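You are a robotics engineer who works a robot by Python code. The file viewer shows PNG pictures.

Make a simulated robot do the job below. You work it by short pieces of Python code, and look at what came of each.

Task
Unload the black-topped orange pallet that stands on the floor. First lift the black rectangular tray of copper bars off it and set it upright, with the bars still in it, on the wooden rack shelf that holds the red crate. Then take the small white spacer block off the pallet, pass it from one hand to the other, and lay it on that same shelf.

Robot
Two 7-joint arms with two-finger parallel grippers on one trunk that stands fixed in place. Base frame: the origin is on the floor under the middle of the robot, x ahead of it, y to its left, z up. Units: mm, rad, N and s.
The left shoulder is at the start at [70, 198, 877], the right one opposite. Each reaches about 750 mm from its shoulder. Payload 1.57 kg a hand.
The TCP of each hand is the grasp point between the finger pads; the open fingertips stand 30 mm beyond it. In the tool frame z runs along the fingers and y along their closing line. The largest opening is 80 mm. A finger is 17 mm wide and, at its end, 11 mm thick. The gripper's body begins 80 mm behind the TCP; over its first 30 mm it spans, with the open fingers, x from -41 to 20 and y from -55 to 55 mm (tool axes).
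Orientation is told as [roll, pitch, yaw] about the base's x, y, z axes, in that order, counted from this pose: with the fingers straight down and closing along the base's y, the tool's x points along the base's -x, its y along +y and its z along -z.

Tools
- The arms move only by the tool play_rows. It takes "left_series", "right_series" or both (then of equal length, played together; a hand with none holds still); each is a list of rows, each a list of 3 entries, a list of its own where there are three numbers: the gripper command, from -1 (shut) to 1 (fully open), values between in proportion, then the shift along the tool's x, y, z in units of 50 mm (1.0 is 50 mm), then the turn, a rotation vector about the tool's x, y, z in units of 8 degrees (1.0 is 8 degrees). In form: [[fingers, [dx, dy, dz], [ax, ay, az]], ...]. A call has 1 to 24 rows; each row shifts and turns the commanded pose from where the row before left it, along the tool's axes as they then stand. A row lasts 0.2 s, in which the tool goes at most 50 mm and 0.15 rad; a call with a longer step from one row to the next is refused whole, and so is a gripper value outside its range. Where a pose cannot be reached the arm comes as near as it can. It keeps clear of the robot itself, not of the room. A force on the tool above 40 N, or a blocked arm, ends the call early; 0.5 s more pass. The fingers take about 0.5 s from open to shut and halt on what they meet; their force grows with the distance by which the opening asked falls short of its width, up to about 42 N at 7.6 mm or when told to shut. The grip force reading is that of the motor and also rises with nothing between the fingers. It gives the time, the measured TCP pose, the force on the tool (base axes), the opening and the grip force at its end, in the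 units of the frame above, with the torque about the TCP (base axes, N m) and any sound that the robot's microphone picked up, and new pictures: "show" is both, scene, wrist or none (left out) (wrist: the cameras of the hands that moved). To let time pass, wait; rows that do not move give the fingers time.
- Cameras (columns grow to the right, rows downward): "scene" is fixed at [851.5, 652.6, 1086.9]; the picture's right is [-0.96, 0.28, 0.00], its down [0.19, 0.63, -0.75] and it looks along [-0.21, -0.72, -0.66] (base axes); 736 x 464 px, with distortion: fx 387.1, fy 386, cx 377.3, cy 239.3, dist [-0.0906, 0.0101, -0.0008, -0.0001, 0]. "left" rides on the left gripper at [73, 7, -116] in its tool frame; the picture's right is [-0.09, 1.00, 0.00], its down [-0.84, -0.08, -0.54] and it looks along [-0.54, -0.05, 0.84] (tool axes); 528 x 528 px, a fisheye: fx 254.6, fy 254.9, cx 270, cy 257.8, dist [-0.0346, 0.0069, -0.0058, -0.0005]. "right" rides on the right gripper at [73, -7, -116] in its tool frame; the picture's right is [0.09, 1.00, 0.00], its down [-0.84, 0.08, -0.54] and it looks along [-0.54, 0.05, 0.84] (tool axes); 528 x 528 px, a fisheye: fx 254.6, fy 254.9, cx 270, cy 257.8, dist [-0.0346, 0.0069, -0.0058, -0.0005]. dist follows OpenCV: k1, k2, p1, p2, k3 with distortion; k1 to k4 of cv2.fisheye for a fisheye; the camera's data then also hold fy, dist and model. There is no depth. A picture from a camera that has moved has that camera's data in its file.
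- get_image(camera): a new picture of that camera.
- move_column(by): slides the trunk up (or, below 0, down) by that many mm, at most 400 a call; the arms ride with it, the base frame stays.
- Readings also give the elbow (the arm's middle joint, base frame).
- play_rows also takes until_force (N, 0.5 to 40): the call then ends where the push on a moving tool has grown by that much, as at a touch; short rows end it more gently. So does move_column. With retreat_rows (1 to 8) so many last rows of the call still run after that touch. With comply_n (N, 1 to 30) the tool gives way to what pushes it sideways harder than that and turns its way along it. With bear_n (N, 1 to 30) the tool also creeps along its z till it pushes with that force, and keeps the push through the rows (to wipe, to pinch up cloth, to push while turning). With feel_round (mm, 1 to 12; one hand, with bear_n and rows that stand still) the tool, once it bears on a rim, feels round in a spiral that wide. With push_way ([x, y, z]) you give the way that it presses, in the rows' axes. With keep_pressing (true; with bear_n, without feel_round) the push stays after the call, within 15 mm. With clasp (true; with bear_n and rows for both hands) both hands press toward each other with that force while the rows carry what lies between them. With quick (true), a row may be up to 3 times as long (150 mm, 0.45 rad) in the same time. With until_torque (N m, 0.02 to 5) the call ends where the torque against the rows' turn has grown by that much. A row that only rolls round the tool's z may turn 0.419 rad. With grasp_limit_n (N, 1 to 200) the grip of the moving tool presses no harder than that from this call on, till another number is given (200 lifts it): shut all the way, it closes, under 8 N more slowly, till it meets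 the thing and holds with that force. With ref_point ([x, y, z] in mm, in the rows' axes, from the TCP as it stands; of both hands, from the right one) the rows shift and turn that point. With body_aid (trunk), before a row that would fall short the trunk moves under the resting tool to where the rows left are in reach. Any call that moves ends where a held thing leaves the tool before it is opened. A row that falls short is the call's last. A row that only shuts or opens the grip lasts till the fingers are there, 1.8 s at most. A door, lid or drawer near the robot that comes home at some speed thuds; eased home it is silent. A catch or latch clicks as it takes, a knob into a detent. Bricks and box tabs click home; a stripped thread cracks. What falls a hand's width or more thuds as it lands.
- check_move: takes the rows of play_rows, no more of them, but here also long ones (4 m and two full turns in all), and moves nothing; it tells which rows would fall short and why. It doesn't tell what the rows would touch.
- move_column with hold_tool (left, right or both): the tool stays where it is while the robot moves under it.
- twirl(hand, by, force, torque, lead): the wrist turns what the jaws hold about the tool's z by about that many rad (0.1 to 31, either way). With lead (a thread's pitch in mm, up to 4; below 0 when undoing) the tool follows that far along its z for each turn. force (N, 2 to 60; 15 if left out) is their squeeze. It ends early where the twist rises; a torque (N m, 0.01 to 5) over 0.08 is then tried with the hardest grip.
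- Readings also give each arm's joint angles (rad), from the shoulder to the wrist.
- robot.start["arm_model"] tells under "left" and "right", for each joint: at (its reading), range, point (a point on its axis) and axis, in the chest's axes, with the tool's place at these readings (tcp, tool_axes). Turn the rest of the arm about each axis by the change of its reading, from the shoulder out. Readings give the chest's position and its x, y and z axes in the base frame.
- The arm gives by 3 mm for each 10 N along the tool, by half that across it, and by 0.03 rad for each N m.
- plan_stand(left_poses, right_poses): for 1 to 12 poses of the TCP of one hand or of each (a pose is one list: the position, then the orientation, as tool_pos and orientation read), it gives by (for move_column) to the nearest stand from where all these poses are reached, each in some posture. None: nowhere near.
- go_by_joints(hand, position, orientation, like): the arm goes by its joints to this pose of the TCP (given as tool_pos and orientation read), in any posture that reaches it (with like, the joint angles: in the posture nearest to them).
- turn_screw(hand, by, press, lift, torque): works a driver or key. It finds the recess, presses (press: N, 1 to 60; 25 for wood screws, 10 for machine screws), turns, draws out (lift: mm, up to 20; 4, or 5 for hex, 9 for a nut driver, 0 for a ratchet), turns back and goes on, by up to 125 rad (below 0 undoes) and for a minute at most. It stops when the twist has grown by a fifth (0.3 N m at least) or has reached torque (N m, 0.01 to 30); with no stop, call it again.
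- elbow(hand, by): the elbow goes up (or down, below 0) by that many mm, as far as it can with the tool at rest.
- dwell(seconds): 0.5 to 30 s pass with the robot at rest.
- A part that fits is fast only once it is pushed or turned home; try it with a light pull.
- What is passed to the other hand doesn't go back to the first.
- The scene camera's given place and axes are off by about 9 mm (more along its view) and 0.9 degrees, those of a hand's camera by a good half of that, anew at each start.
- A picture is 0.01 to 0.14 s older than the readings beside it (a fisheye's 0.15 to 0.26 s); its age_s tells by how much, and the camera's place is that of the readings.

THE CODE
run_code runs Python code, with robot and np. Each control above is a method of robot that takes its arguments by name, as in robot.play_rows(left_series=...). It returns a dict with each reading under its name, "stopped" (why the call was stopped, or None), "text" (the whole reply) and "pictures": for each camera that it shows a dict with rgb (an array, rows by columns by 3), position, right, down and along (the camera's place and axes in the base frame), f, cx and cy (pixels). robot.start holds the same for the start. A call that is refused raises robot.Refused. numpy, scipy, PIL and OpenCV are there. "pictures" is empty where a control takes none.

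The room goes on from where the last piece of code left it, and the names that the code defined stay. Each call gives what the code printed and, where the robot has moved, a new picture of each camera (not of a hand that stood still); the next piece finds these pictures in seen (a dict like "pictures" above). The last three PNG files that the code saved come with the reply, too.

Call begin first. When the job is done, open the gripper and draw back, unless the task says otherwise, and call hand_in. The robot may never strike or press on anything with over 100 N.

Request:
begin()

```text
The code runs in /workdir/runs/start0.
t: 0.0
left_tool_pos: [396.0, 157.5, 742.7]
left_orientation: [0.0, 0.001, 0.0]
left_ft_force: [0.3, 0.7, -0.6]
left_moment: [0.03, -0.02, -0.02]
left_width: 80.1
left_grasp_force: 0.1
left_joint angles: [1.389, 0.96, -1.091, 2.232, 1.693, -1.894, 1.267]
left_elbow: [234.1, 390.6, 858.9]
right_tool_pos: [459.0, -189.5, 672.5]
right_orientation: [0.001, 0.002, 0.002]
right_ft_force: [0.1, 0.1, 0.4]
right_moment: [0.02, 0.0, 0.0]
right_width: 79.8
right_grasp_force: 0.1
right_joint angles: [1.335, 0.894, -1.223, 1.55, -1.724, 1.726, -2.525]
right_elbow: [244.7, -375.1, 844.1]
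trunk travel left (down, up): [-450.0, 490.0]
chest position: [1.8, -0.9, 877.0]
chest axes: [[1.0, 0.0004, -0.0027], [-0.0004, 1.0, 0.0001], [0.0027, -0.0001, 1.0]]
at 0 s; pictures: scene, right, left
```

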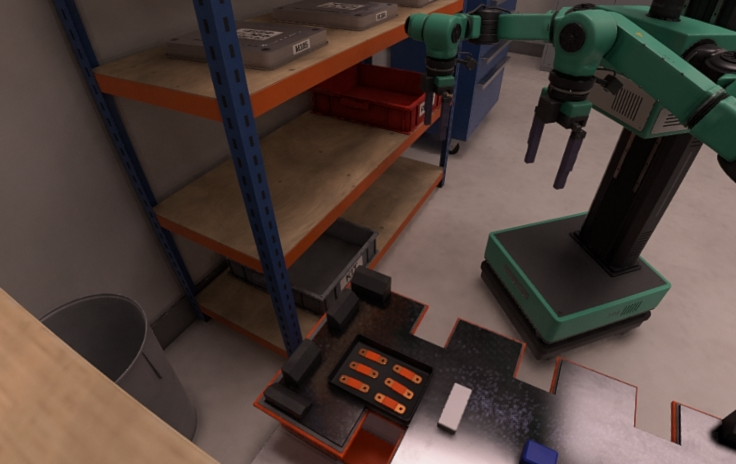

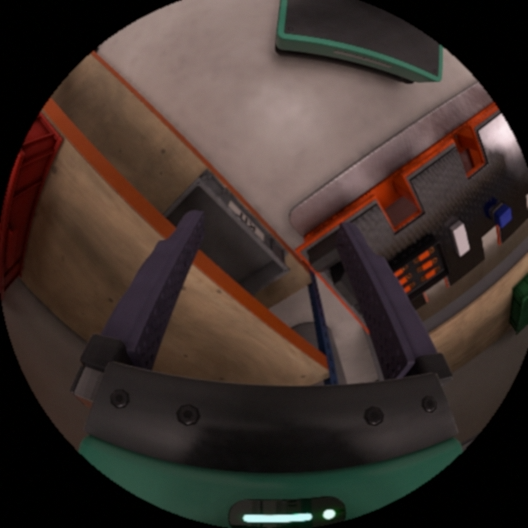

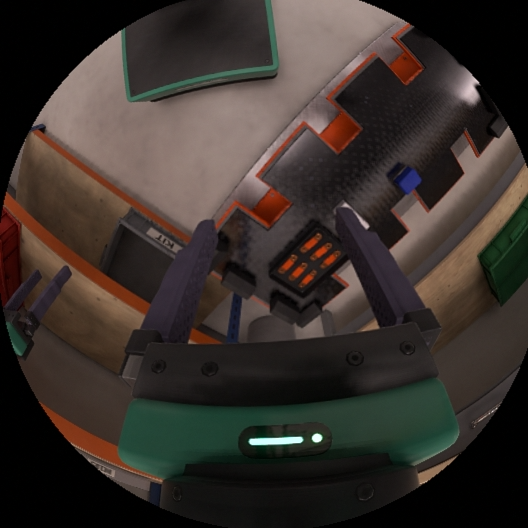

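```python
import cv2, json
from PIL import Image
s=robot.start
print({k:(v if k not in('pictures',) else None) for k,v in s.items() if k!='text'})
for k,p in s['pictures'].items():
    print(k,{a:b for a,b in p.items() if a!='rgb'})
def save(p,name,box=None,scale=2,gamma=1.0):
    im=p['rgb'] if isinstance(p,dict) else p
    if box: im=im[box[1]:box[3],box[0]:box[2]]
    im=(255*(im/255.)**gamma).astype(np.uint8)
    im=cv2.resize(im,None,fx=scale,fy=scale,interpolation=cv2.INTER_CUBIC)
    Image.fromarray(im).save(name)
save(s['pictures']['scene'],'a.png',scale=2,gamma=0.7)
save(s['pictures']['scene'],'b.png',box=(240,250,580,464),scale=4,gamma=0.6)
save(s['pictures']['left'],'c.png',scale=2,gamma=0.7)
```

```text
{'stopped': None, 't': 0.0, 'left_tool_pos': [396.0, 157.5, 742.7], 'left_orientation': [0.0, 0.001, 0.0], 'left_ft_force': [0.3, 0.7, -0.6], 'left_moment': [0.03, -0.02, -0.02], 'left_width': 80.1, 'left_grasp_force': 0.1, 'left_joint angles': [1.389, 0.96, -1.091, 2.232, 1.693, -1.894, 1.267], 'left_elbow': [234.1, 390.6, 858.9], 'right_tool_pos': [459.0, -189.5, 672.5], 'right_orientation': [0.001, 0.002, 0.002], 'right_ft_force': [0.1, 0.1, 0.4], 'right_moment': [0.02, 0.0, 0.0], 'right_width': 79.8, 'right_grasp_force': 0.1, 'right_joint angles': [1.335, 0.894, -1.223, 1.55, -1.724, 1.726, -2.525], 'right_elbow': [244.7, -375.1, 844.1], 'trunk travel left (down, up)': [-450.0, 490.0], 'chest position': [1.8, -0.9, 877.0], 'chest axes': [[1.0, 0.0004, -0.0027], [-0.0004, 1.0, 0.0001], [0.0027, -0.0001, 1.0]], 'pictures': None, 'arm_model': {'left': {'at': [1.38858, 0.95993, -1.08996, 2.23228, 1.69332, -1.89421, 1.26711], 'range': [[-1.15192, 2.96706], [-0.40143, 2.56563], [-2.56563, 2.56563], [0.03491, 2.51327], [-2.86234, 2.86234], [-2.00713, 2.00713], [-3.00197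, 3.00197]], 'point': [[67.7, 133.6, 0.5], [67.7, 198.4, 0.5], [109.9, 259.8, -7.2], [230.8, 389.0, -16.1], [282.6, 315.7, 16.4], [392.1, 157.5, 78.6], [392.3, 157.5, 23.6]], 'axis': [[0.0, -1.0, 0.0001], [0.1786, 0.0001, 0.9839], [-0.5643, -0.8192, 0.1025], [0.2144, -0.2654, -0.94], [-0.2824, 0.9044, -0.3197], [-0.9542, -0.2991, -0.0033], [-0.0038, 0.0009, 1.0]], 'slides': [False, False, False, False, False, False, False], 'tcp': [392.9, 157.3, -131.4], 'tool_axes': [[-1.0, -0.0001, -0.0038], [-0.0001, 1.0, -0.0009], [0.0038, -0.0009, -1.0]]}, 'right': {'at': [1.33553, 0.89396, -1.22435, 1.54915, -1.72386, 1.72631, -2.52479], 'range': [[-1.15192, 2.96706], [-0.40143, 2.56563], [-2.56563, 2.56563], [0.03491, 2.51327], [-2.86234, 2.86234], [-2.00713, 2.00713], [-3.00197, 3.00197]], 'point': [[67.7, -133.4, 0.5], [67.7, -198.3, 0.5], [113.3, -256.7, -10.3], [241.9, -376.7, -31.1], [331.8, -346.5, -20.7], [454.6, -188.7, 9.8], [454.9, -188.7, -45.2]], 'axis': [[0.0, -1.0, 0.0001], [-0.2305, -0.0001, -0.9731], [0.6095, -0.7795, -0.1443], [-0.0408, -0.2126, 0.9763], [0.8048, 0.5721, 0.1582], [-0.5791, 0.8153, -0.0028], [0.0044, -0.0003, -1.0]], 'slides': [False, False, False, False, False, False, False], 'tcp': [455.6, -188.8, -200.2], 'tool_axes': [[-1.0, -0.0008, -0.0044], [-0.0008, 1.0, -0.0003], [0.0044, -0.0003, -1.0]]}}}
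scene {'position': array([ 851.5,  652.6, 1086.9]), 'right': array([-0.9597,  0.2809,  0.    ]), 'down': array([ 0.1857,  0.6344, -0.7504]), 'along': array([-0.2108, -0.7201, -0.661 ]), 'f': 387.1, 'cx': 377.3, 'cy': 239.3, 'fy': 386.0, 'dist': array([-0.0906,  0.0101, -0.0008, -0.0001,  0.    ]), 'model': 'radial', 'age_s': 0.084}
right {'position': array([ 387.3, -196.7,  787.3]), 'right': array([-0.0935,  0.9956, -0.0013]), 'down': array([0.8373, 0.0794, 0.5409]), 'along': array([ 0.5387,  0.0495, -0.8411]), 'f': 254.6, 'cx': 270.0, 'cy': 257.8, 'fy': 254.9, 'dist': array([-0.0346,  0.0069, -0.0058, -0.0005]), 'model': 'fisheye', 'age_s': 0.234}
left {'position': array([323. , 163.8, 858.2]), 'right': array([ 0.0904,  0.9959, -0.0015]), 'down': array([ 0.8381, -0.0753,  0.5403]), 'along': array([ 0.538 , -0.0501, -0.8415]), 'f': 254.6, 'cx': 270.0, 'cy': 257.8, 'fy': 254.9, 'dist': array([-0.0346,  0.0069, -0.0058, -0.0005]), 'model': 'fisheye', 'age_s': 0.18}
at 0 s; pictures: a.png, b.png, c.png
```

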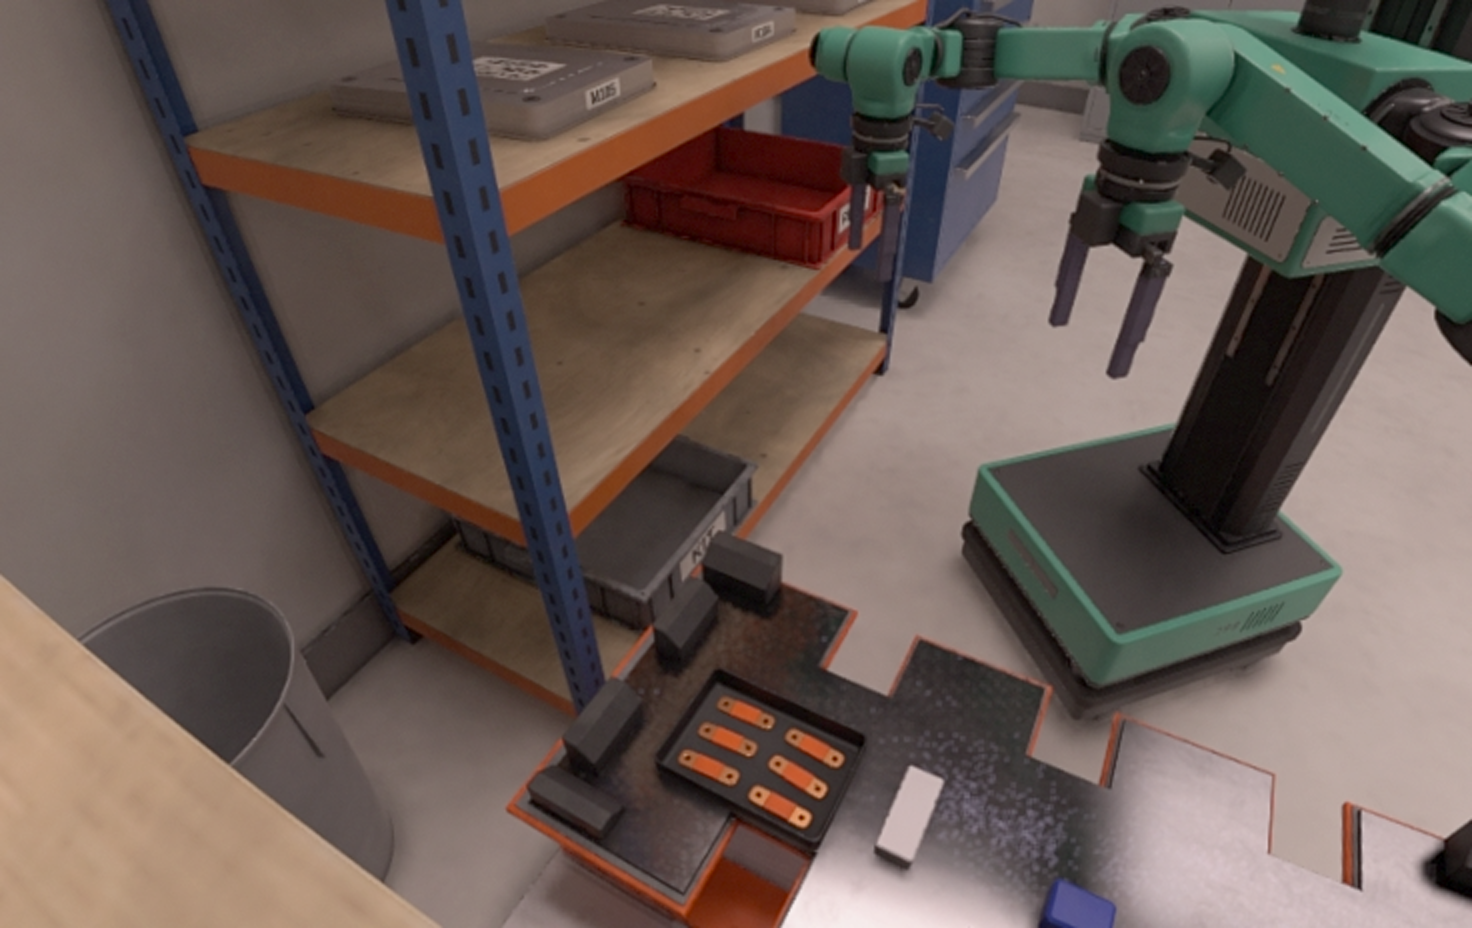

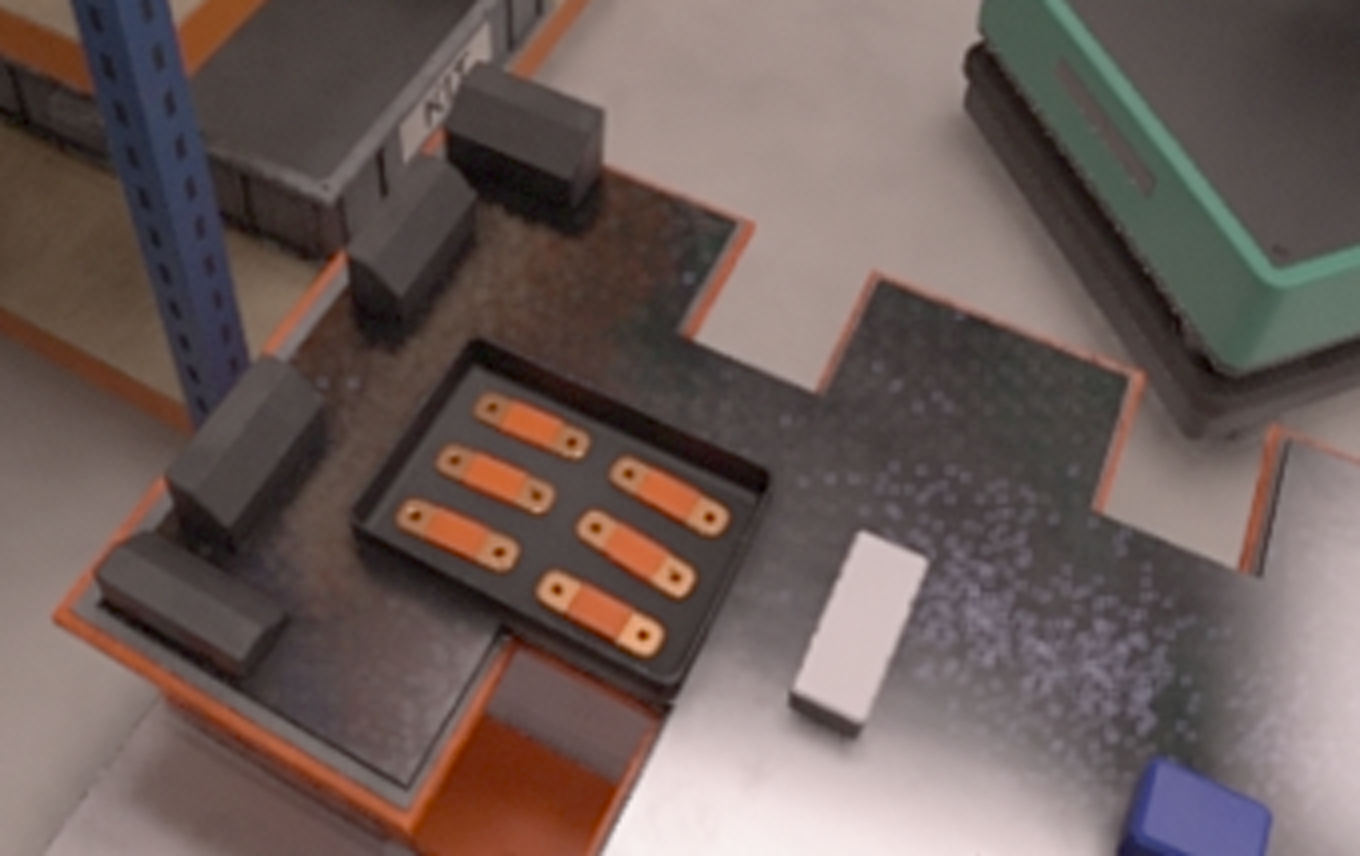

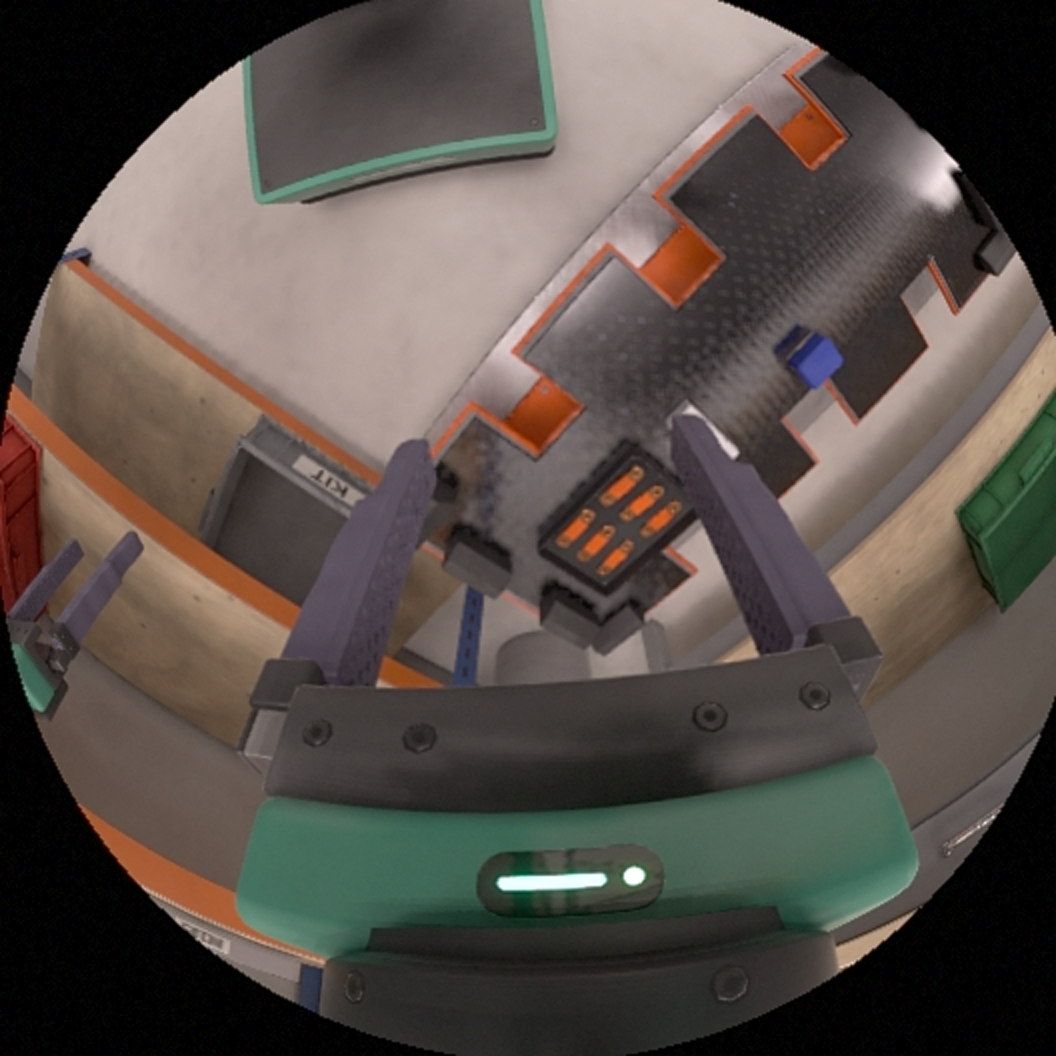

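```python
from scipy.spatial.transform import Rotation as Rot
np.set_printoptions(precision=1,suppress=True,linewidth=150)
def Kof(p): return np.array([[p['f'],0,p['cx']],[0,p['fy'],p['cy']],[0,0,1.]])
def Rof(p): return np.array([p['right'],p['down'],p['along']],float).T
def ray(p,u,v):
    pt=np.array([[[u,v]]],float)
    if p['model']=='fisheye':
        x=(u-p['cx'])/p['f'];y=(v-p['cy'])/p['fy'];rd=np.hypot(x,y);k=p['dist'];th=rd
        for i in range(30):
            th=rd/(1+k[0]*th**2+k[1]*th**4+k[2]*th**6+k[3]*th**8)
        d=np.array([np.sin(th)*x/rd,np.sin(th)*y/rd,np.cos(th)])
    else:
        n=cv2.undistortPoints(pt,Kof(p),np.array(p['dist']))[0,0]; d=np.array([n[0],n[1],1.])
    d=Rof(p)@d
    return np.array(p['position'],float),d/np.linalg.norm(d)
def proj(p,X):
    X=np.atleast_2d(np.array(X,float)); c=(X-p['position'])@Rof(p)
    if p['model']=='fisheye':
        r=np.hypot(c[:,0],c[:,1]);th=np.arctan2(r,c[:,2]);k=p['dist']
        td=th*(1+k[0]*th**2+k[1]*th**4+k[2]*th**6+k[3]*th**8)
        return np.c_[p['cx']+p['f']*td*c[:,0]/r,p['cy']+p['fy']*td*c[:,1]/r]
    return cv2.projectPoints(c,np.zeros(3),np.zeros(3),Kof(p),np.array(p['dist']))[0][:,0]
def onz(p,u,v,z):
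    o,d=ray(p,u,v); return o+d*(z-o[2])/d[2]
def tri(*obs):
    A=np.zeros((3,3));b=np.zeros(3);rs=[]
    for p,u,v in obs:
        o,d=ray(p,u,v);M=np.eye(3)-np.outer(d,d);A+=M;b+=M@o;rs.append((o,M))
    X=np.linalg.solve(A,b)
    return X,[round(float(np.linalg.norm(M@(X-o))),1) for o,M in rs]
P0=s['pictures'];S=P0['scene'];L=P0['left'];Rr=P0['right']
def sb(u,v): return (S,240+u/4,250+v/4)
print('tray c1',tri(sb(478,342),(L,540/2,545/2)))
print('tray c2',tri(sb(770,474),(L,628/2,440/2)))
print('tray c4',tri(sb(354,515),(L,603/2,595/2)))
print('notch',tri(sb(752,222),(L,470/2,403/2)))
print('notch',tri(sb(876,272),(L,513/2,351/2)))
print('notch',tri(sb(1142,374),(L,608/2,243/2)))
print('blue',tri((S,1080/2,905/2),(L,818/2,358/2)))
print('white',tri(sb(862,533),(L,668/2,415/2)))
save(Rr,'a.png',scale=2,gamma=0.7)
```

```text
tray c1 (array([736.9, 121.5, 292.7]), [5.6, 5.6])
tray c2 (array([595.3, 246.2, 277.4]), [5.0, 5.0])
tray c4 (array([833.8, 209.9, 293. ]), [1.4, 1.4])
notch (array([532. ,  54.9, 261.2]), [1.8, 1.8])
notch (array([469.8, 116.9, 261.8]), [0.6, 0.6])
notch (array([345.2, 238.9, 263.6]), [1.3, 1.3])
blue (array([477.4, 490.3, 308.1]), [0.2, 0.2])
white (array([561.6, 297.2, 282.1]), [4.2, 4.2])
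at 0 s; pictures: a.png
```

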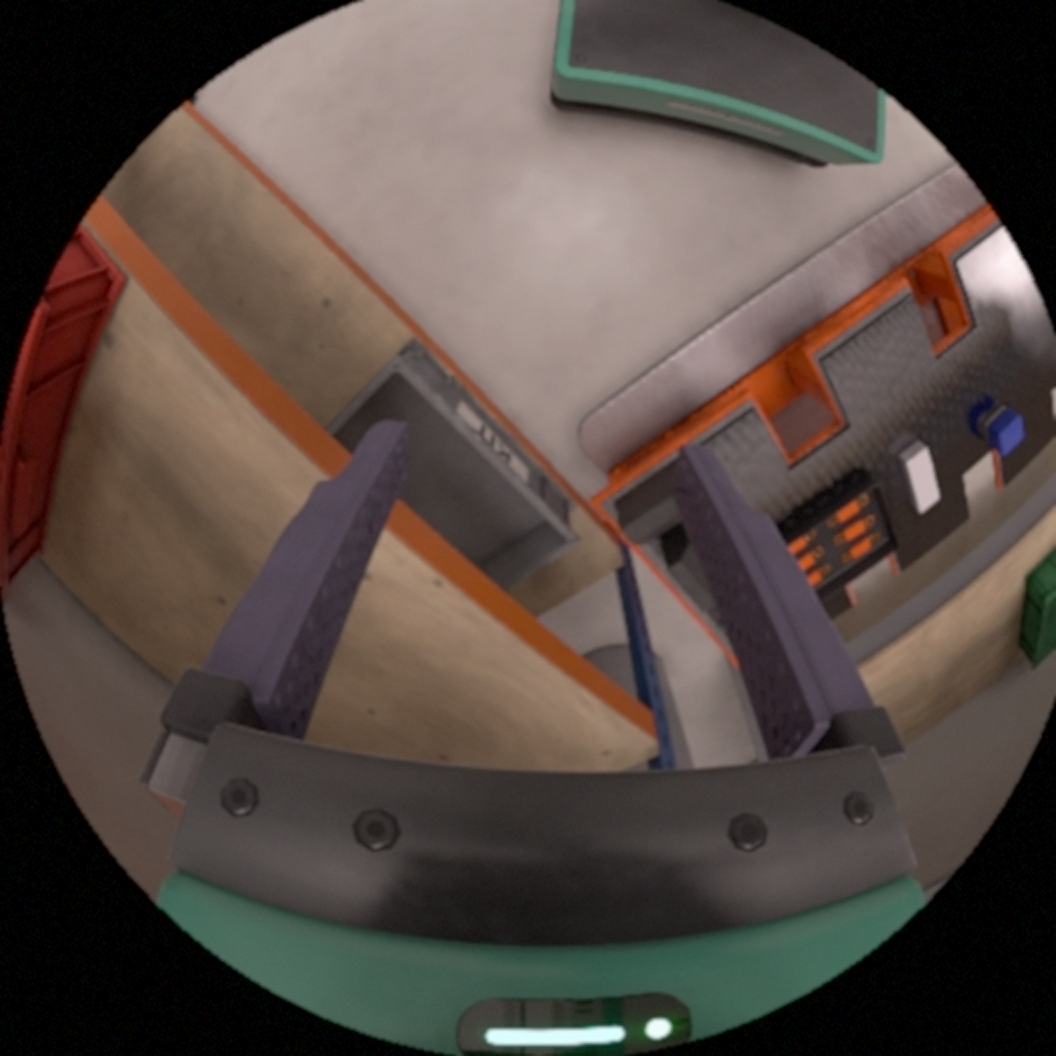

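```python
def s2(u,v): return (S,u/2,v/2)
print('crate near corner bottom',tri(s2(820,265),(Rr,125/2,280/2)))
print('crate corner back',tri(s2(627,222),(Rr,42/2,555/2)))
print('gray crate corner top',tri(s2(755,465),(Rr,412/2,342/2),(L,266/2,415/2)))
print('gray crate corner top2',tri(s2(645,598),(Rr,578/2,541/2)))
print('bottom shelf far corner',tri(s2(886,340),(Rr,186/2,103/2),(L,72/2,262/2)))
# line intersection: front edge top of mid shelf
def plane(p,a,b):
    o,d1=ray(p,*a);_,d2=ray(p,*b);n=np.cross(d1,d2);n/=np.linalg.norm(n);return n,n@o
def hit(p,u,v,pl):
    o,d=ray(p,u,v);return o+d*(pl[1]-pl[0]@o)/(pl[0]@d)
pl=plane(S,(575/2,510/2),(860/2,238/2))
for uv in [(100,228),(250,385),(450,555),(640,728)]:
    print(hit(Rr,uv[0]/2,uv[1]/2,pl))
def ortho(p,z,xr,yr,res=1.5):
    xs=np.arange(xr[1],xr[0],-res);ys=np.arange(yr[1],yr[0],-res)
    X,Y=np.meshgrid(xs,ys,indexing='ij')
    uv=proj(p,np.c_[X.ravel(),Y.ravel(),np.full(X.size,z)]).astype(np.float32).reshape(X.shape+(2,))
    return cv2.remap(p['rgb'],uv[...,0],uv[...,1],cv2.INTER_CUBIC)
def gridded(im,xr,yr,res,step=100,gamma=0.7):
    im=(255*(im/255.)**gamma).astype(np.uint8).copy()
    for x in np.arange(np.ceil(xr[0]/step)*step,xr[1],step):
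        r=int(round((xr[1]-x)/res));cv2.line(im,(0,r),(im.shape[1],r),(0,255,255),1);cv2.putText(im,str(int(x)),(2,r-2),0,0.4,(255,255,0),1)
    for y in np.arange(np.ceil(yr[0]/step)*step,yr[1],step):
        c=int(round((yr[1]-y)/res));cv2.line(im,(c,0),(c,im.shape[0]),(0,255,255),1);cv2.putText(im,str(int(y)),(c+2,12),0,0.4,(255,255,0),1)
    return im
xr=(200,1100);yr=(-200,700)
Image.fromarray(np.hstack([gridded(ortho(p,265,xr,yr,1.2),xr,yr,1.2) for p in (S,L)])).save('a.png')
```

```text
crate near corner bottom (array([ 399.8, -497.2,  493.4]), [2.0, 2.0])
crate corner back (array([ 686.9, -777.8,  494.2]), [3.3, 3.3])
gray crate corner top (array([ 544.5, -336.5,  172.6]), [30.4, 8.0, 34.5])
gray crate corner top2 (array([ 800.4, -103.7,  199.2]), [1.2, 1.2])
bottom shelf far corner (array([ 131.2, -731.4,  150.3]), [9.8, 13.1, 14.2])
[ 337.8 -671.8  369. ]
[ 502.1 -407.1  457.8]
[ 572.  -233.2  549.8]
[969.6  -3.5 400.4]
at 0 s; pictures: a.png
```

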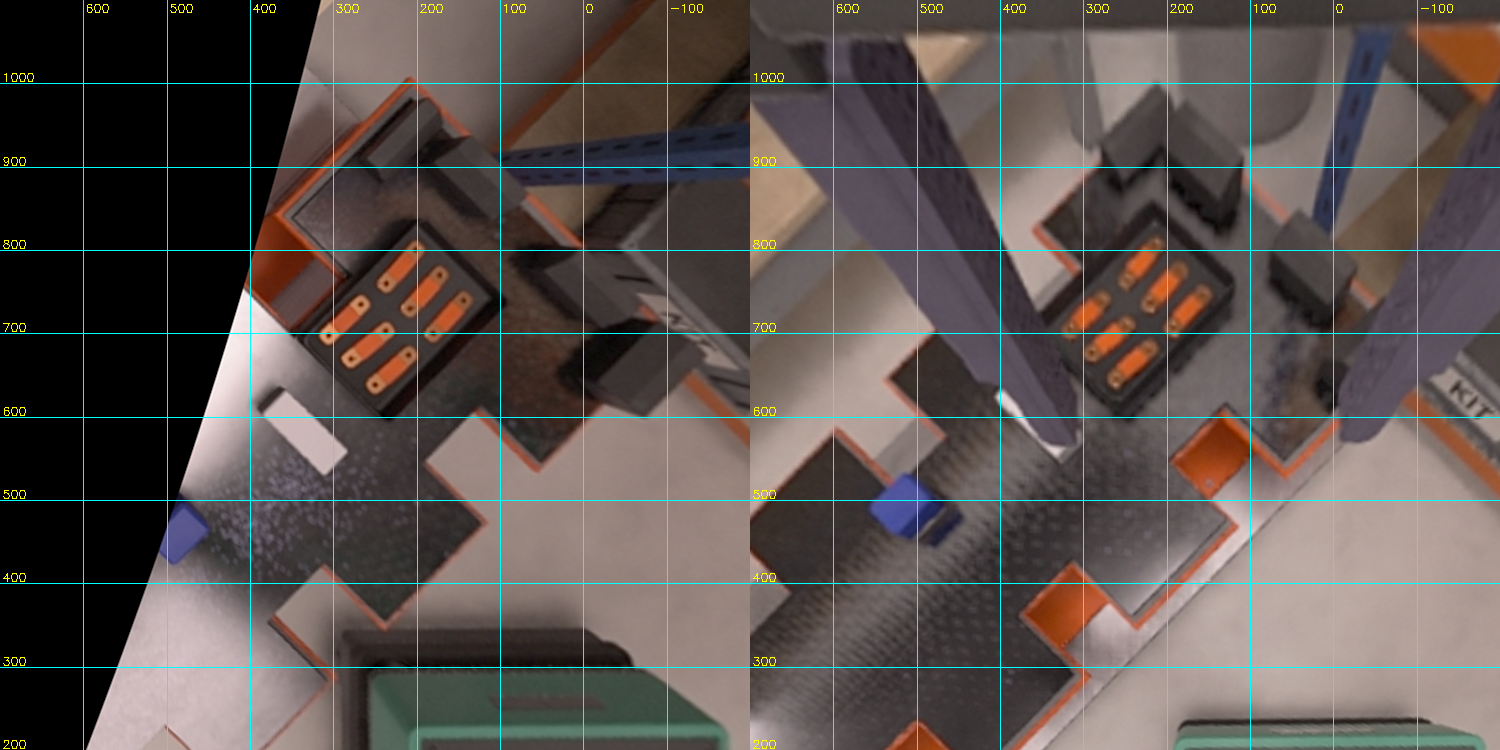

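```python
xr=(0,1300);yr=(-1000,200)
Image.fromarray(np.hstack([gridded(ortho(p,494,xr,yr,1.6),xr,yr,1.6) for p in (S,Rr)])).save('a.png')
for nm,uv in dict(backleft=(308,417),frontA=(575,510),frontB=(860,238),sideA=(520,518)).items():
    print(nm,onz(S,uv[0]/2,uv[1]/2,494))
# upper shelf: same xy as the mid shelf back-left corner
Xb=onz(S,308/2,417/2,494)
for z in (800,850,870,890,900,920,950):
    print(z,onz(S,190/2,138/2,z),onz(S,500/2,195/2,z),onz(S,800/2,55/2,z))
```

```text
backleft [1193.1 -276.6  494. ]
frontA [869.1   1.5 494. ]
frontB [ 291.5 -577.1  494. ]
sideA [929.6  -2.6 494. ]
800 [1274.8 -508.   800. ] [ 883.3 -143.4  800. ] [ 401.3 -626.5  800. ]
850 [1201.  -305.7  850. ] [877.8  -4.7 850. ] [ 479.8 -403.6  850. ]
870 [1171.5 -224.8  870. ] [875.6  50.8 870. ] [ 511.1 -314.4  870. ]
890 [1142.  -143.9  890. ] [873.3 106.3 890. ] [ 542.5 -225.2  890. ]
900 [1127.2 -103.4  900. ] [872.2 134.  900. ] [ 558.2 -180.7  900. ]
920 [1097.7  -22.5  920. ] [870.  189.5 920. ] [589.6 -91.5 920. ]
950 [1053.5   98.8  950. ] [866.7 272.8 950. ] [636.7  42.3 950. ]
at 0 s; pictures: a.png
```

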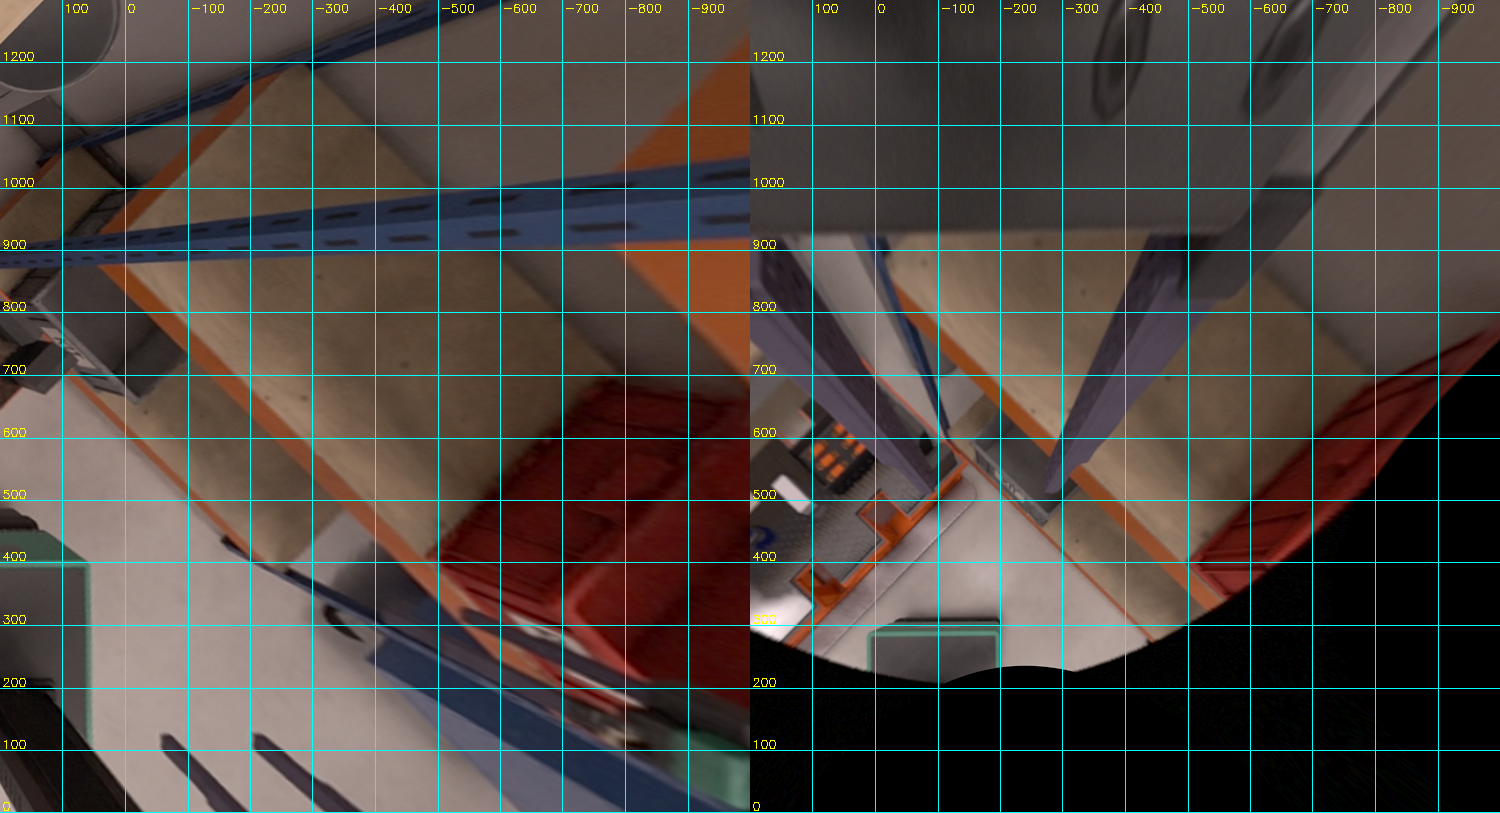

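```python
from scipy.optimize import least_squares
AM=s['arm_model']; R0=np.diag([-1.,1,-1])
U=np.array([1,-1,0])/2**.5; V=np.array([1,1,0])/2**.5; Z=np.array([0,0,1.])
def uvz(u,v,z): return u*U+v*V+z*Z
def touv(X): X=np.array(X,float); return np.array([X@U,X@V,X[2]])
def o2R(o): return Rot.from_euler('xyz',o).as_matrix()@R0
def R2o(R): return Rot.from_matrix(R@R0.T).as_euler('xyz')
def fk(h,q,chest=(1.8,-0.9,877.),full=False):
    m=AM[h];R=np.eye(3);t=np.zeros(3);pts=[]
    for i in range(7):
        p=np.array(m['point'][i]);a=np.array(m['axis'][i]);a=a/np.linalg.norm(a)
        pts.append(R@p+t+chest)
        Ri=Rot.from_rotvec(a*(q[i]-m['at'][i])).as_matrix()
        t=R@(p-Ri@p)+t;R=R@Ri
    T=R@np.array(m['tcp'])+t+chest;Rt=R@np.array(m['tool_axes']).T
    return (T,Rt,np.array(pts)) if full else (T,Rt)
def ik(h,p,R,cz,q0=None,n=12,seed=0):
    rg=np.array(AM[h]['range']);rng=np.random.default_rng(seed);out=[]
    for k in range(n):
        q=np.clip(np.array(q0),rg[:,0]+.06,rg[:,1]-.06) if (q0 is not None and k==0) else rng.uniform(rg[:,0]+.1,rg[:,1]-.1)
        qs=q.copy()
        def f(q):
            T,Rt=fk(h,q,(1.8,-.9,cz));return np.r_[T-p,300*Rot.from_matrix(Rt@R.T).as_rotvec(),0.3*(q-qs)]
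        r=least_squares(f,q,bounds=(rg[:,0]+.05,rg[:,1]-.05),max_nfev=60)
        out.append((np.linalg.norm(r.fun[:6]),r.x))
    return sorted(out,key=lambda a:a[0])
for h in('left','right'):
    q=np.array(AM[h]['at']);
    for e in (0.035,0.1,0.2,0.3,0.5,0.8):
        q[3]=e;T,R,pts=fk(h,q,full=True);print(h,e,np.linalg.norm(pts[5]-pts[1]))
def tool(az,tilt,camtop=True):
    # fingers point to azimuth az (deg, base), tilted from straight down by tilt (deg)
    a=np.radians(az);t=np.radians(tilt);d=np.array([np.cos(a),np.sin(a),0])
    z=d*np.sin(t)-Z*np.cos(t);x=d*np.cos(t)+Z*np.sin(t)
    if not camtop:x=-x
    return np.c_[x,np.cross(z,x),z]
def pose(p,R): return [float(a) for a in np.r_[p,R2o(R)]]
for tilt in (50,60,70,80):
    for ct in (True,False):
        print('R tray short',tilt,ct,robot.plan_stand(right_poses=[pose(uvz(254,650,285),tool(45,tilt,ct))])['text'][:200])
```

```text
left 0.035 539.9734265977127
left 0.1 542.8982280640388
left 0.2 546.2858357352717
left 0.3 548.318079165207
left 0.5 548.2991841530794
left 0.8 538.088815319241
right 0.035 538.0386385276034
right 0.1 537.5310882063817
right 0.2 535.6471553621676
right 0.3 532.430627564112
right 0.5 522.0357640020825
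right 0.8 496.7615703428267
R tray short 50 True by: None
R tray short 50 False by: None
R tray short 60 True by: None
R tray short 60 False by: None
R tray short 70 True by: None
R tray short 70 False by: None
R tray short 80 True by: None
R tray short 80 False by: None
at 0 s; pictures: scene
```

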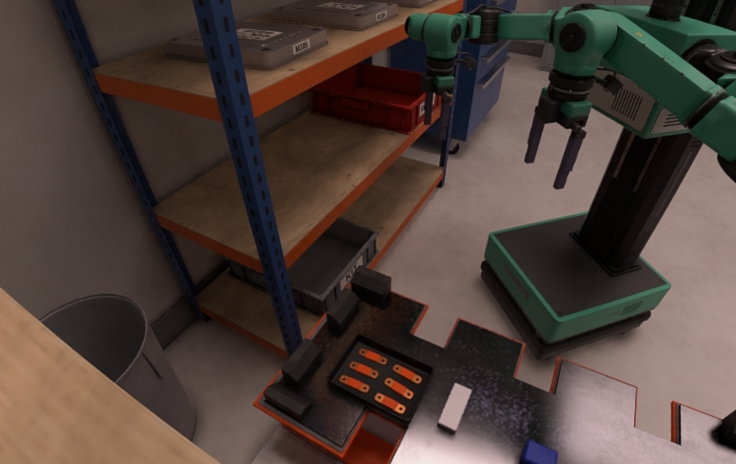

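```python
def show(h,p,R,cz,n=14):
    np.set_printoptions(precision=2)
    for e,q in ik(h,p,R,cz,n=n):
        if e<3:
            pts=fk(h,q,(1.8,-.9,cz),True)[2]
            print('  ',round(e,1),q,'elbow',pts[3].round(0))
    np.set_printoptions(precision=1)
for ct in (True,False):
    print('L pick',ct,robot.plan_stand(left_poses=[pose(uvz(351,595,292),tool(-45,40,ct))])['text'][:100]);show('left',uvz(351,595,292),tool(-45,40,ct),480)
for ct in (True,):
    print('R place',ct,robot.plan_stand(right_poses=[pose(uvz(750,100,525),tool(-45,45,ct))])['text'][:100]);show('right',uvz(750,100,525),tool(-45,45,ct),720)
    print('L hand');show('left',np.array([330,0,600]),tool(-90,40,ct),780)
    print('R hand');show('right',np.array([468,0,600]),tool(90,45,ct),780)
```

```text
L pick True by: -400.0
   0.0 [ 1.03  0.08  0.38  0.82 -2.81  1.49 -1.07] elbow [296. 228. 376.]
   0.0 [ 1.25 -0.3   1.21  1.02  2.66  1.53 -1.44] elbow [307. 150. 412.]
   0.0 [ 1.45  0.6  -1.55  0.69 -1.08  0.96 -0.89] elbow [290. 316. 455.]
   0.0 [ 1.29  0.55 -1.06  0.66 -1.49  1.09 -0.86] elbow [290. 307. 430.]
   0.0 [ 1.81  0.54 -2.48  0.86 -0.17  0.73 -1.13] elbow [292. 311. 513.]
   0.0 [ 1.17  0.46 -0.65  0.67 -1.85  1.21 -0.87] elbow [291. 294. 411.]
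   0.0 [ 1.14  0.44 -0.55  0.68 -1.94  1.24 -0.87] elbow [291. 290. 406.]
L pick False by: -400.0
   0.0 [ 1.87 -0.16  2.52  0.67 -1.79 -1.05 -1.3 ] elbow [314. 175. 533.]
   0.0 [ 1.76 -0.25  2.11  0.67 -1.4  -1.17 -1.3 ] elbow [316. 159. 515.]
   0.0 [ 1.82  0.53 -2.52  0.87 -0.13  0.73  1.99] elbow [292. 310. 515.]
   0.0 [ 1.06  0.3  -0.13  0.72 -2.32  1.36  2.21] elbow [292. 269. 389.]
   0.0 [ 1.08  0.33 -0.21  0.71 -2.24  1.33  2.23] elbow [292. 274. 392.]
   0.0 [ 1.49 -0.33  1.34  0.74 -0.72 -1.39 -1.21] elbow [314. 142. 469.]
   0.0 [ 1.34  0.64 -1.24  1.17  1.56 -1.02 -0.36] elbow [282. 326. 441.]
R place True by: -200.0
   0.0 [ 1.97 -0.18  2.52  1.27 -2.8  -0.21 -2.59] elbow [ 307. -172.  797.]
   0.0 [ 1.78 -0.34  2.08  1.57  1.93  0.45 -0.78] elbow [ 310. -138.  758.]
   0.0 [ 1.83 -0.27  2.23  1.17 -2.22 -0.38 -2.95] elbow [ 312. -154.  768.]
   0.0 [-1.03  2.32  0.54  1.13 -1.74  0.78  1.24] elbow [ 236. -373.  793.]
   0.0 [ 0.78  0.82 -0.3   1.28 -2.81  1.35  0.72] elbow [ 212. -377.  615.]
   0.0 [ 2.08  0.86 -2.52  1.13 -1.8   0.82  1.23] elbow [ 233. -378.  786.]
   0.0 [-0.88  2.52  0.08  1.56  1.15 -0.6  -1.19] elbow [ 244. -344.  830.]
   0.0 [ 0.81  0.89 -0.75  1.44  0.39 -1.34 -1.98] elbow [ 208. -382.  618.]
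   0.0 [-1.04  2.31  0.57  1.13 -1.76  0.79  1.24] elbow [ 235. -375.  791.]
   0.0 [ 0.88  0.92 -0.51  1.25 -2.69  1.31  0.81] elbow [ 211. -389.  636.]
L hand
   0.0 [-1.07  2.19  0.85  2.16 -0.93  0.6  -0.85] elbow [221. 388. 843.]
   0.0 [ 1.02  0.98 -1.11  2.11 -1.47  1.11 -0.59] elbow [212. 391. 707.]
   0.0 [ 0.67  0.8  -0.71  2.11 -1.64  1.36 -0.58] elbow [202. 365. 647.]
   0.0 [ 1.88  1.   -2.06  2.14 -1.08  0.71 -0.75] elbow [221. 395. 815.]
   0.0 [ 1.22  1.02 -1.34  2.12 -1.38  1.01 -0.61] elbow [216. 397. 735.]
   0.0 [-0.61  2.49  0.7   2.46  2.48 -0.3   2.48] elbow [207. 335. 940.]
R hand
   0.0 [ 1.09  0.69 -1.11  1.47 -1.31  1.19 -0.99] elbow [ 260. -340.  696.]
   0.0 [ 1.33  0.76 -1.45  1.49 -1.08  1.03 -1.06] elbow [ 265. -351.  736.]
   0.0 [-1.1   2.5   1.01  1.8   2.56 -0.66  2.16] elbow [ 267. -330.  865.]
   0.0 [ 0.92  0.59 -0.82  1.46 -1.51  1.35 -0.97] elbow [ 255. -320.  662.]
   0.1 [ 1.38  0.77 -1.53  1.49 -1.02  1.   -1.08] elbow [ 265. -353.  745.]
   0.3 [-1.1   2.52  0.67  1.65 -0.15  0.67 -1.58] elbow [ 269. -331.  858.]
at 0 s; pictures: scene
```

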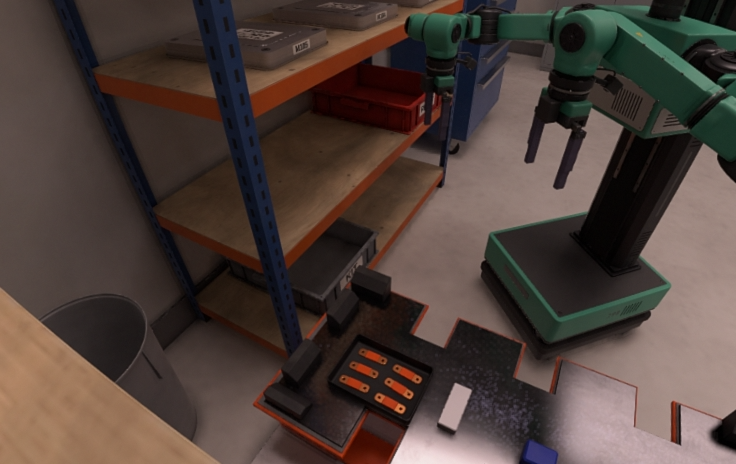

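```python
from scipy.spatial.transform import Slerp
ST={'r':s}; G={'left':1.0,'right':1.0}
def upd(r):
    for k,v in r.items():
        if k not in('pictures','text'): ST['r']={**ST['r'],k:v}
    return r
def cur(h):
    r=ST['r'];return np.array(r[h+'_tool_pos'],float),o2R(r[h+'_orientation'])
def rep(h=None):
    r=ST['r']
    for hh in ([h] if h else ['left','right']):
        p,R=cur(hh)
        print(hh,'p',p,'uvz',touv(p),'az/tilt',round(np.degrees(np.arctan2(R[1,2],R[0,2])),1),round(np.degrees(np.arccos(-R[2,2])),1),'yz',round(R[2,1],3),'w',r[hh+'_width'],'gf',r[hh+'_grasp_force'],'F',r[hh+'_ft_force'],'M',r[hh+'_moment'],'\n    q',r[hh+'_joint angles'],'elb',r[hh+'_elbow'])
    print('  t',r['t'],'stopped',r['stopped'],'chest',r['chest position'])
def mkrows(h,wps,step=30,rstep=0.1,g=None,start=None,ease=True):
    p,R=start if start else cur(h); g=G[h] if g is None else g; rows=[];poses=[]
    for p1,R1 in wps:
        p1=np.array(p1,float);rv=Rot.from_matrix(R.T@R1).as_rotvec()
        n=max(1,int(np.ceil(max(np.linalg.norm(p1-p)/step,np.linalg.norm(rv)/rstep))))
        pa,Ra=p,R
        for i in range(1,n+1):
            pi=pa+(p1-pa)*i/n;Ri=Ra@Rot.from_rotvec(rv*i/n).as_matrix()
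            rows.append([float(g),[float(a) for a in R.T@(pi-p)/50],[float(a) for a in Rot.from_matrix(R.T@Ri).as_rotvec()/np.radians(8)]])
            p,R=pi,Ri;poses.append((p,R))
    return rows,poses
def go(h,wps,step=30,rstep=0.1,g=None,check=True,**kw):
    if isinstance(wps,tuple): wps=[wps]
    if g is not None: G[h]=g
    rows,poses=mkrows(h,wps,step,rstep)
    for i in range(0,len(rows),24):
        r=upd(robot.play_rows(**{h+'_series':rows[i:i+24]},**kw))
        extra=[l for l in r['text'].split('\n') if not l.startswith(('left_','right_','t:','trunk travel','chest'))]
        if extra: print('  >>',extra)
        if r['stopped']: break
    rep(h);return r
def chk(h,wps,step=45,rstep=0.14,start=None):
    if isinstance(wps,tuple): wps=[wps]
    rows,_=mkrows(h,wps,step,rstep)
    while len(rows)>24:
        step*=1.3;rstep*=1.3;rows,_=mkrows(h,wps,step,rstep)
    print(robot.check_move(**{h+'_series':rows})['text'])
def sim(h,wps,cz=None,every=3):
    if isinstance(wps,tuple): wps=[wps]
    cz=cz or ST['r']['chest position'][2];q=np.array(ST['r'][h+'_joint angles'])
    _,poses=mkrows(h,wps,40,0.12)
    for i,(p,R) in enumerate(poses):
        e,q=ik(h,p,R,cz,q,n=1)[0]
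        if i%every==0 or i==len(poses)-1: print(i,round(e,1),q.round(2).tolist())
def col(by,**kw):
    r=upd(robot.move_column(by=by,**kw));rep();return r
def grip(h,g,n=3,**kw):
    G[h]=g;r=upd(robot.play_rows(**{h+'_series':[[g,[0,0,0],[0,0,0]]]*n},**kw));rep(h);return r
def pic(c): return robot.get_image(camera=c)['pictures'][c]
wp=[(np.array([450,200,743.]),tool(-110,10)),(np.array([560,240,743.]),tool(-45,35))]
sim('left',wp);chk('left',wp)
```

```text
0 0.0 [1.38, 0.96, -1.1, 2.19, 1.69, -1.89, 1.34]
3 0.0 [1.39, 0.97, -1.1, 2.1, 1.71, -1.88, 1.58]
6 0.0 [1.39, 0.98, -1.09, 2.01, 1.73, -1.86, 1.83]
9 0.0 [1.39, 0.99, -1.09, 1.93, 1.74, -1.83, 2.08]
12 0.0 [1.37, 1.02, -1.07, 1.85, 1.73, -1.73, 2.27]
15 0.0 [1.33, 1.06, -1.05, 1.8, 1.72, -1.57, 2.46]
18 0.0 [1.29, 1.1, -1.04, 1.77, 1.68, -1.41, 2.68]
21 0.0 [1.27, 1.12, -1.06, 1.77, 1.6, -1.22, 2.95]
every row is in reach
at 0 s; pictures: scene
```

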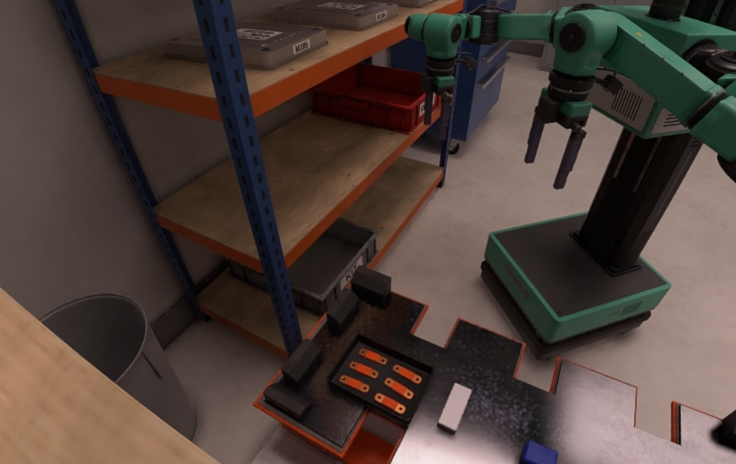

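```python
def gj(h,p,R,like=None):
    kw={} if like is None else {'like':[float(a) for a in like]}
    r=upd(robot.go_by_joints(hand=h,position=[float(a) for a in p],orientation=[float(a) for a in R2o(R)],**kw));rep(h);return r
r=gj('left',[560,240,743.],tool(-45,35),[1.35,1.1,-1.2,1.77,-1.5,1.2,-0.2]);print(r['text'])
```

```text
left p [559.8 239.4 742.4] uvz [226.6 565.1 742.4] az/tilt -45.3 34.8 yz 0.002 w 80.1 gf 0.1 F [0.6, 0.1, -0.4] M [-0.02, 0.01, -0.06] 
    q [1.237, 1.068, -1.018, 1.335, -1.452, 1.272, -0.606] elb [208.8, 408.1, 846.1]
  t 4.7 stopped None chest [2.2, 0.4, 877.7]
t: 4.7
left_tool_pos: [559.8, 239.4, 742.4]
left_orientation: [0.002, 0.607, 2.354]
left_ft_force: [0.6, 0.1, -0.4]
left_moment: [-0.02, 0.01, -0.06]
left_width: 80.1
left_grasp_force: 0.1
left_joint angles: [1.237, 1.068, -1.018, 1.335, -1.452, 1.272, -0.606]
left_elbow: [208.8, 408.1, 846.1]
right_tool_pos: [458.9, -189.1, 672.8]
right_orientation: [0.001, 0.002, 0.002]
right_ft_force: [0.4, -0.8, 0.2]
right_moment: [0.0, -0.05, 0.01]
right_width: 79.8
right_grasp_force: 0.0
right_joint angles: [1.323, 0.892, -1.21, 1.55, -1.731, 1.731, -2.525]
right_elbow: [243.0, -376.2, 844.5]
trunk travel left (down, up): [-450.0, 490.0]
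chest position: [2.2, 0.4, 877.7]
chest axes: [[1.0, 0.0, -0.0029], [0.0, 1.0, -0.0003], [0.0029, 0.0003, 1.0]]
at 5 s; pictures: scene, left
```

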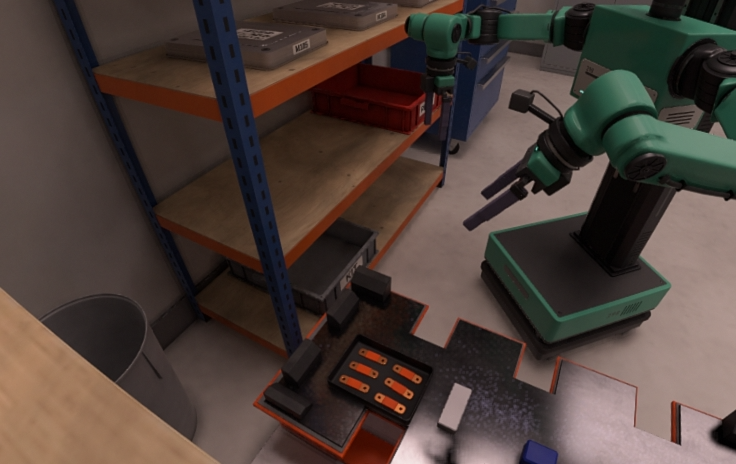

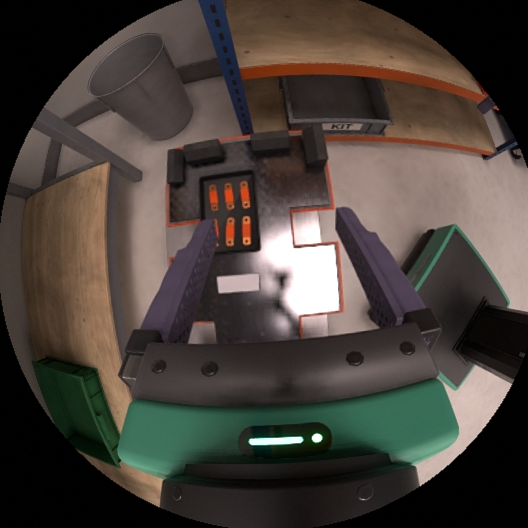

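```python
L1=seen['left']
col(-280)
L2=pic('left')
go('left',(uvz(320,650,420),tool(-45,35)))
robot.dwell(seconds=0.5)
L3=pic('left')
save(L2,'a.png',box=(100,60,400,360),scale=3.5,gamma=0.6)
save(L3,'b.png',box=(130,60,430,360),scale=3.5,gamma=0.6)
```

```text
left p [560.6 239.2 464.8] uvz [227.3 565.5 464.8] az/tilt -45.3 34.8 yz 0.002 w 80.1 gf 0.0 F [0.3, 0.5, 0.0] M [0.01, -0.01, 0.04] 
    q [1.22, 1.058, -0.983, 1.332, -1.468, 1.286, -0.602] elb [210.6, 402.9, 560.5]
right p [ 459.4 -188.7  394.6] uvz [458.3 191.4 394.6] az/tilt 153.5 0.1 yz 0.001 w 79.8 gf 0.0 F [0.1, -0.4, 0.4] M [0.02, 0.02, 0.0] 
    q [1.339, 0.89, -1.225, 1.545, -1.723, 1.728, -2.527] elb [244.3, -378.6, 564.5]
  t 8.5 stopped None chest [1.9, 0.3, 596.4]
  >> ["left joints allow a turn about the tool's z of: [0.0, 0.0]"]
left p [683.2 233.6 420.2] uvz [317.9 648.3 420.2] az/tilt -44.3 35.2 yz -0.006 w 80.1 gf 0.1 F [-0.5, -0.7, 0.3] M [-0.01, 0.01, -0.03] 
    q [1.524, 0.325, -1.183, 0.021, -1.381, 1.26, -1.189] elb [312.9, 255.4, 581.8]
  t 11.3 stopped None chest [1.9, 0.5, 584.7]
at 12 s; pictures: scene, right, left, a.png, b.png
```

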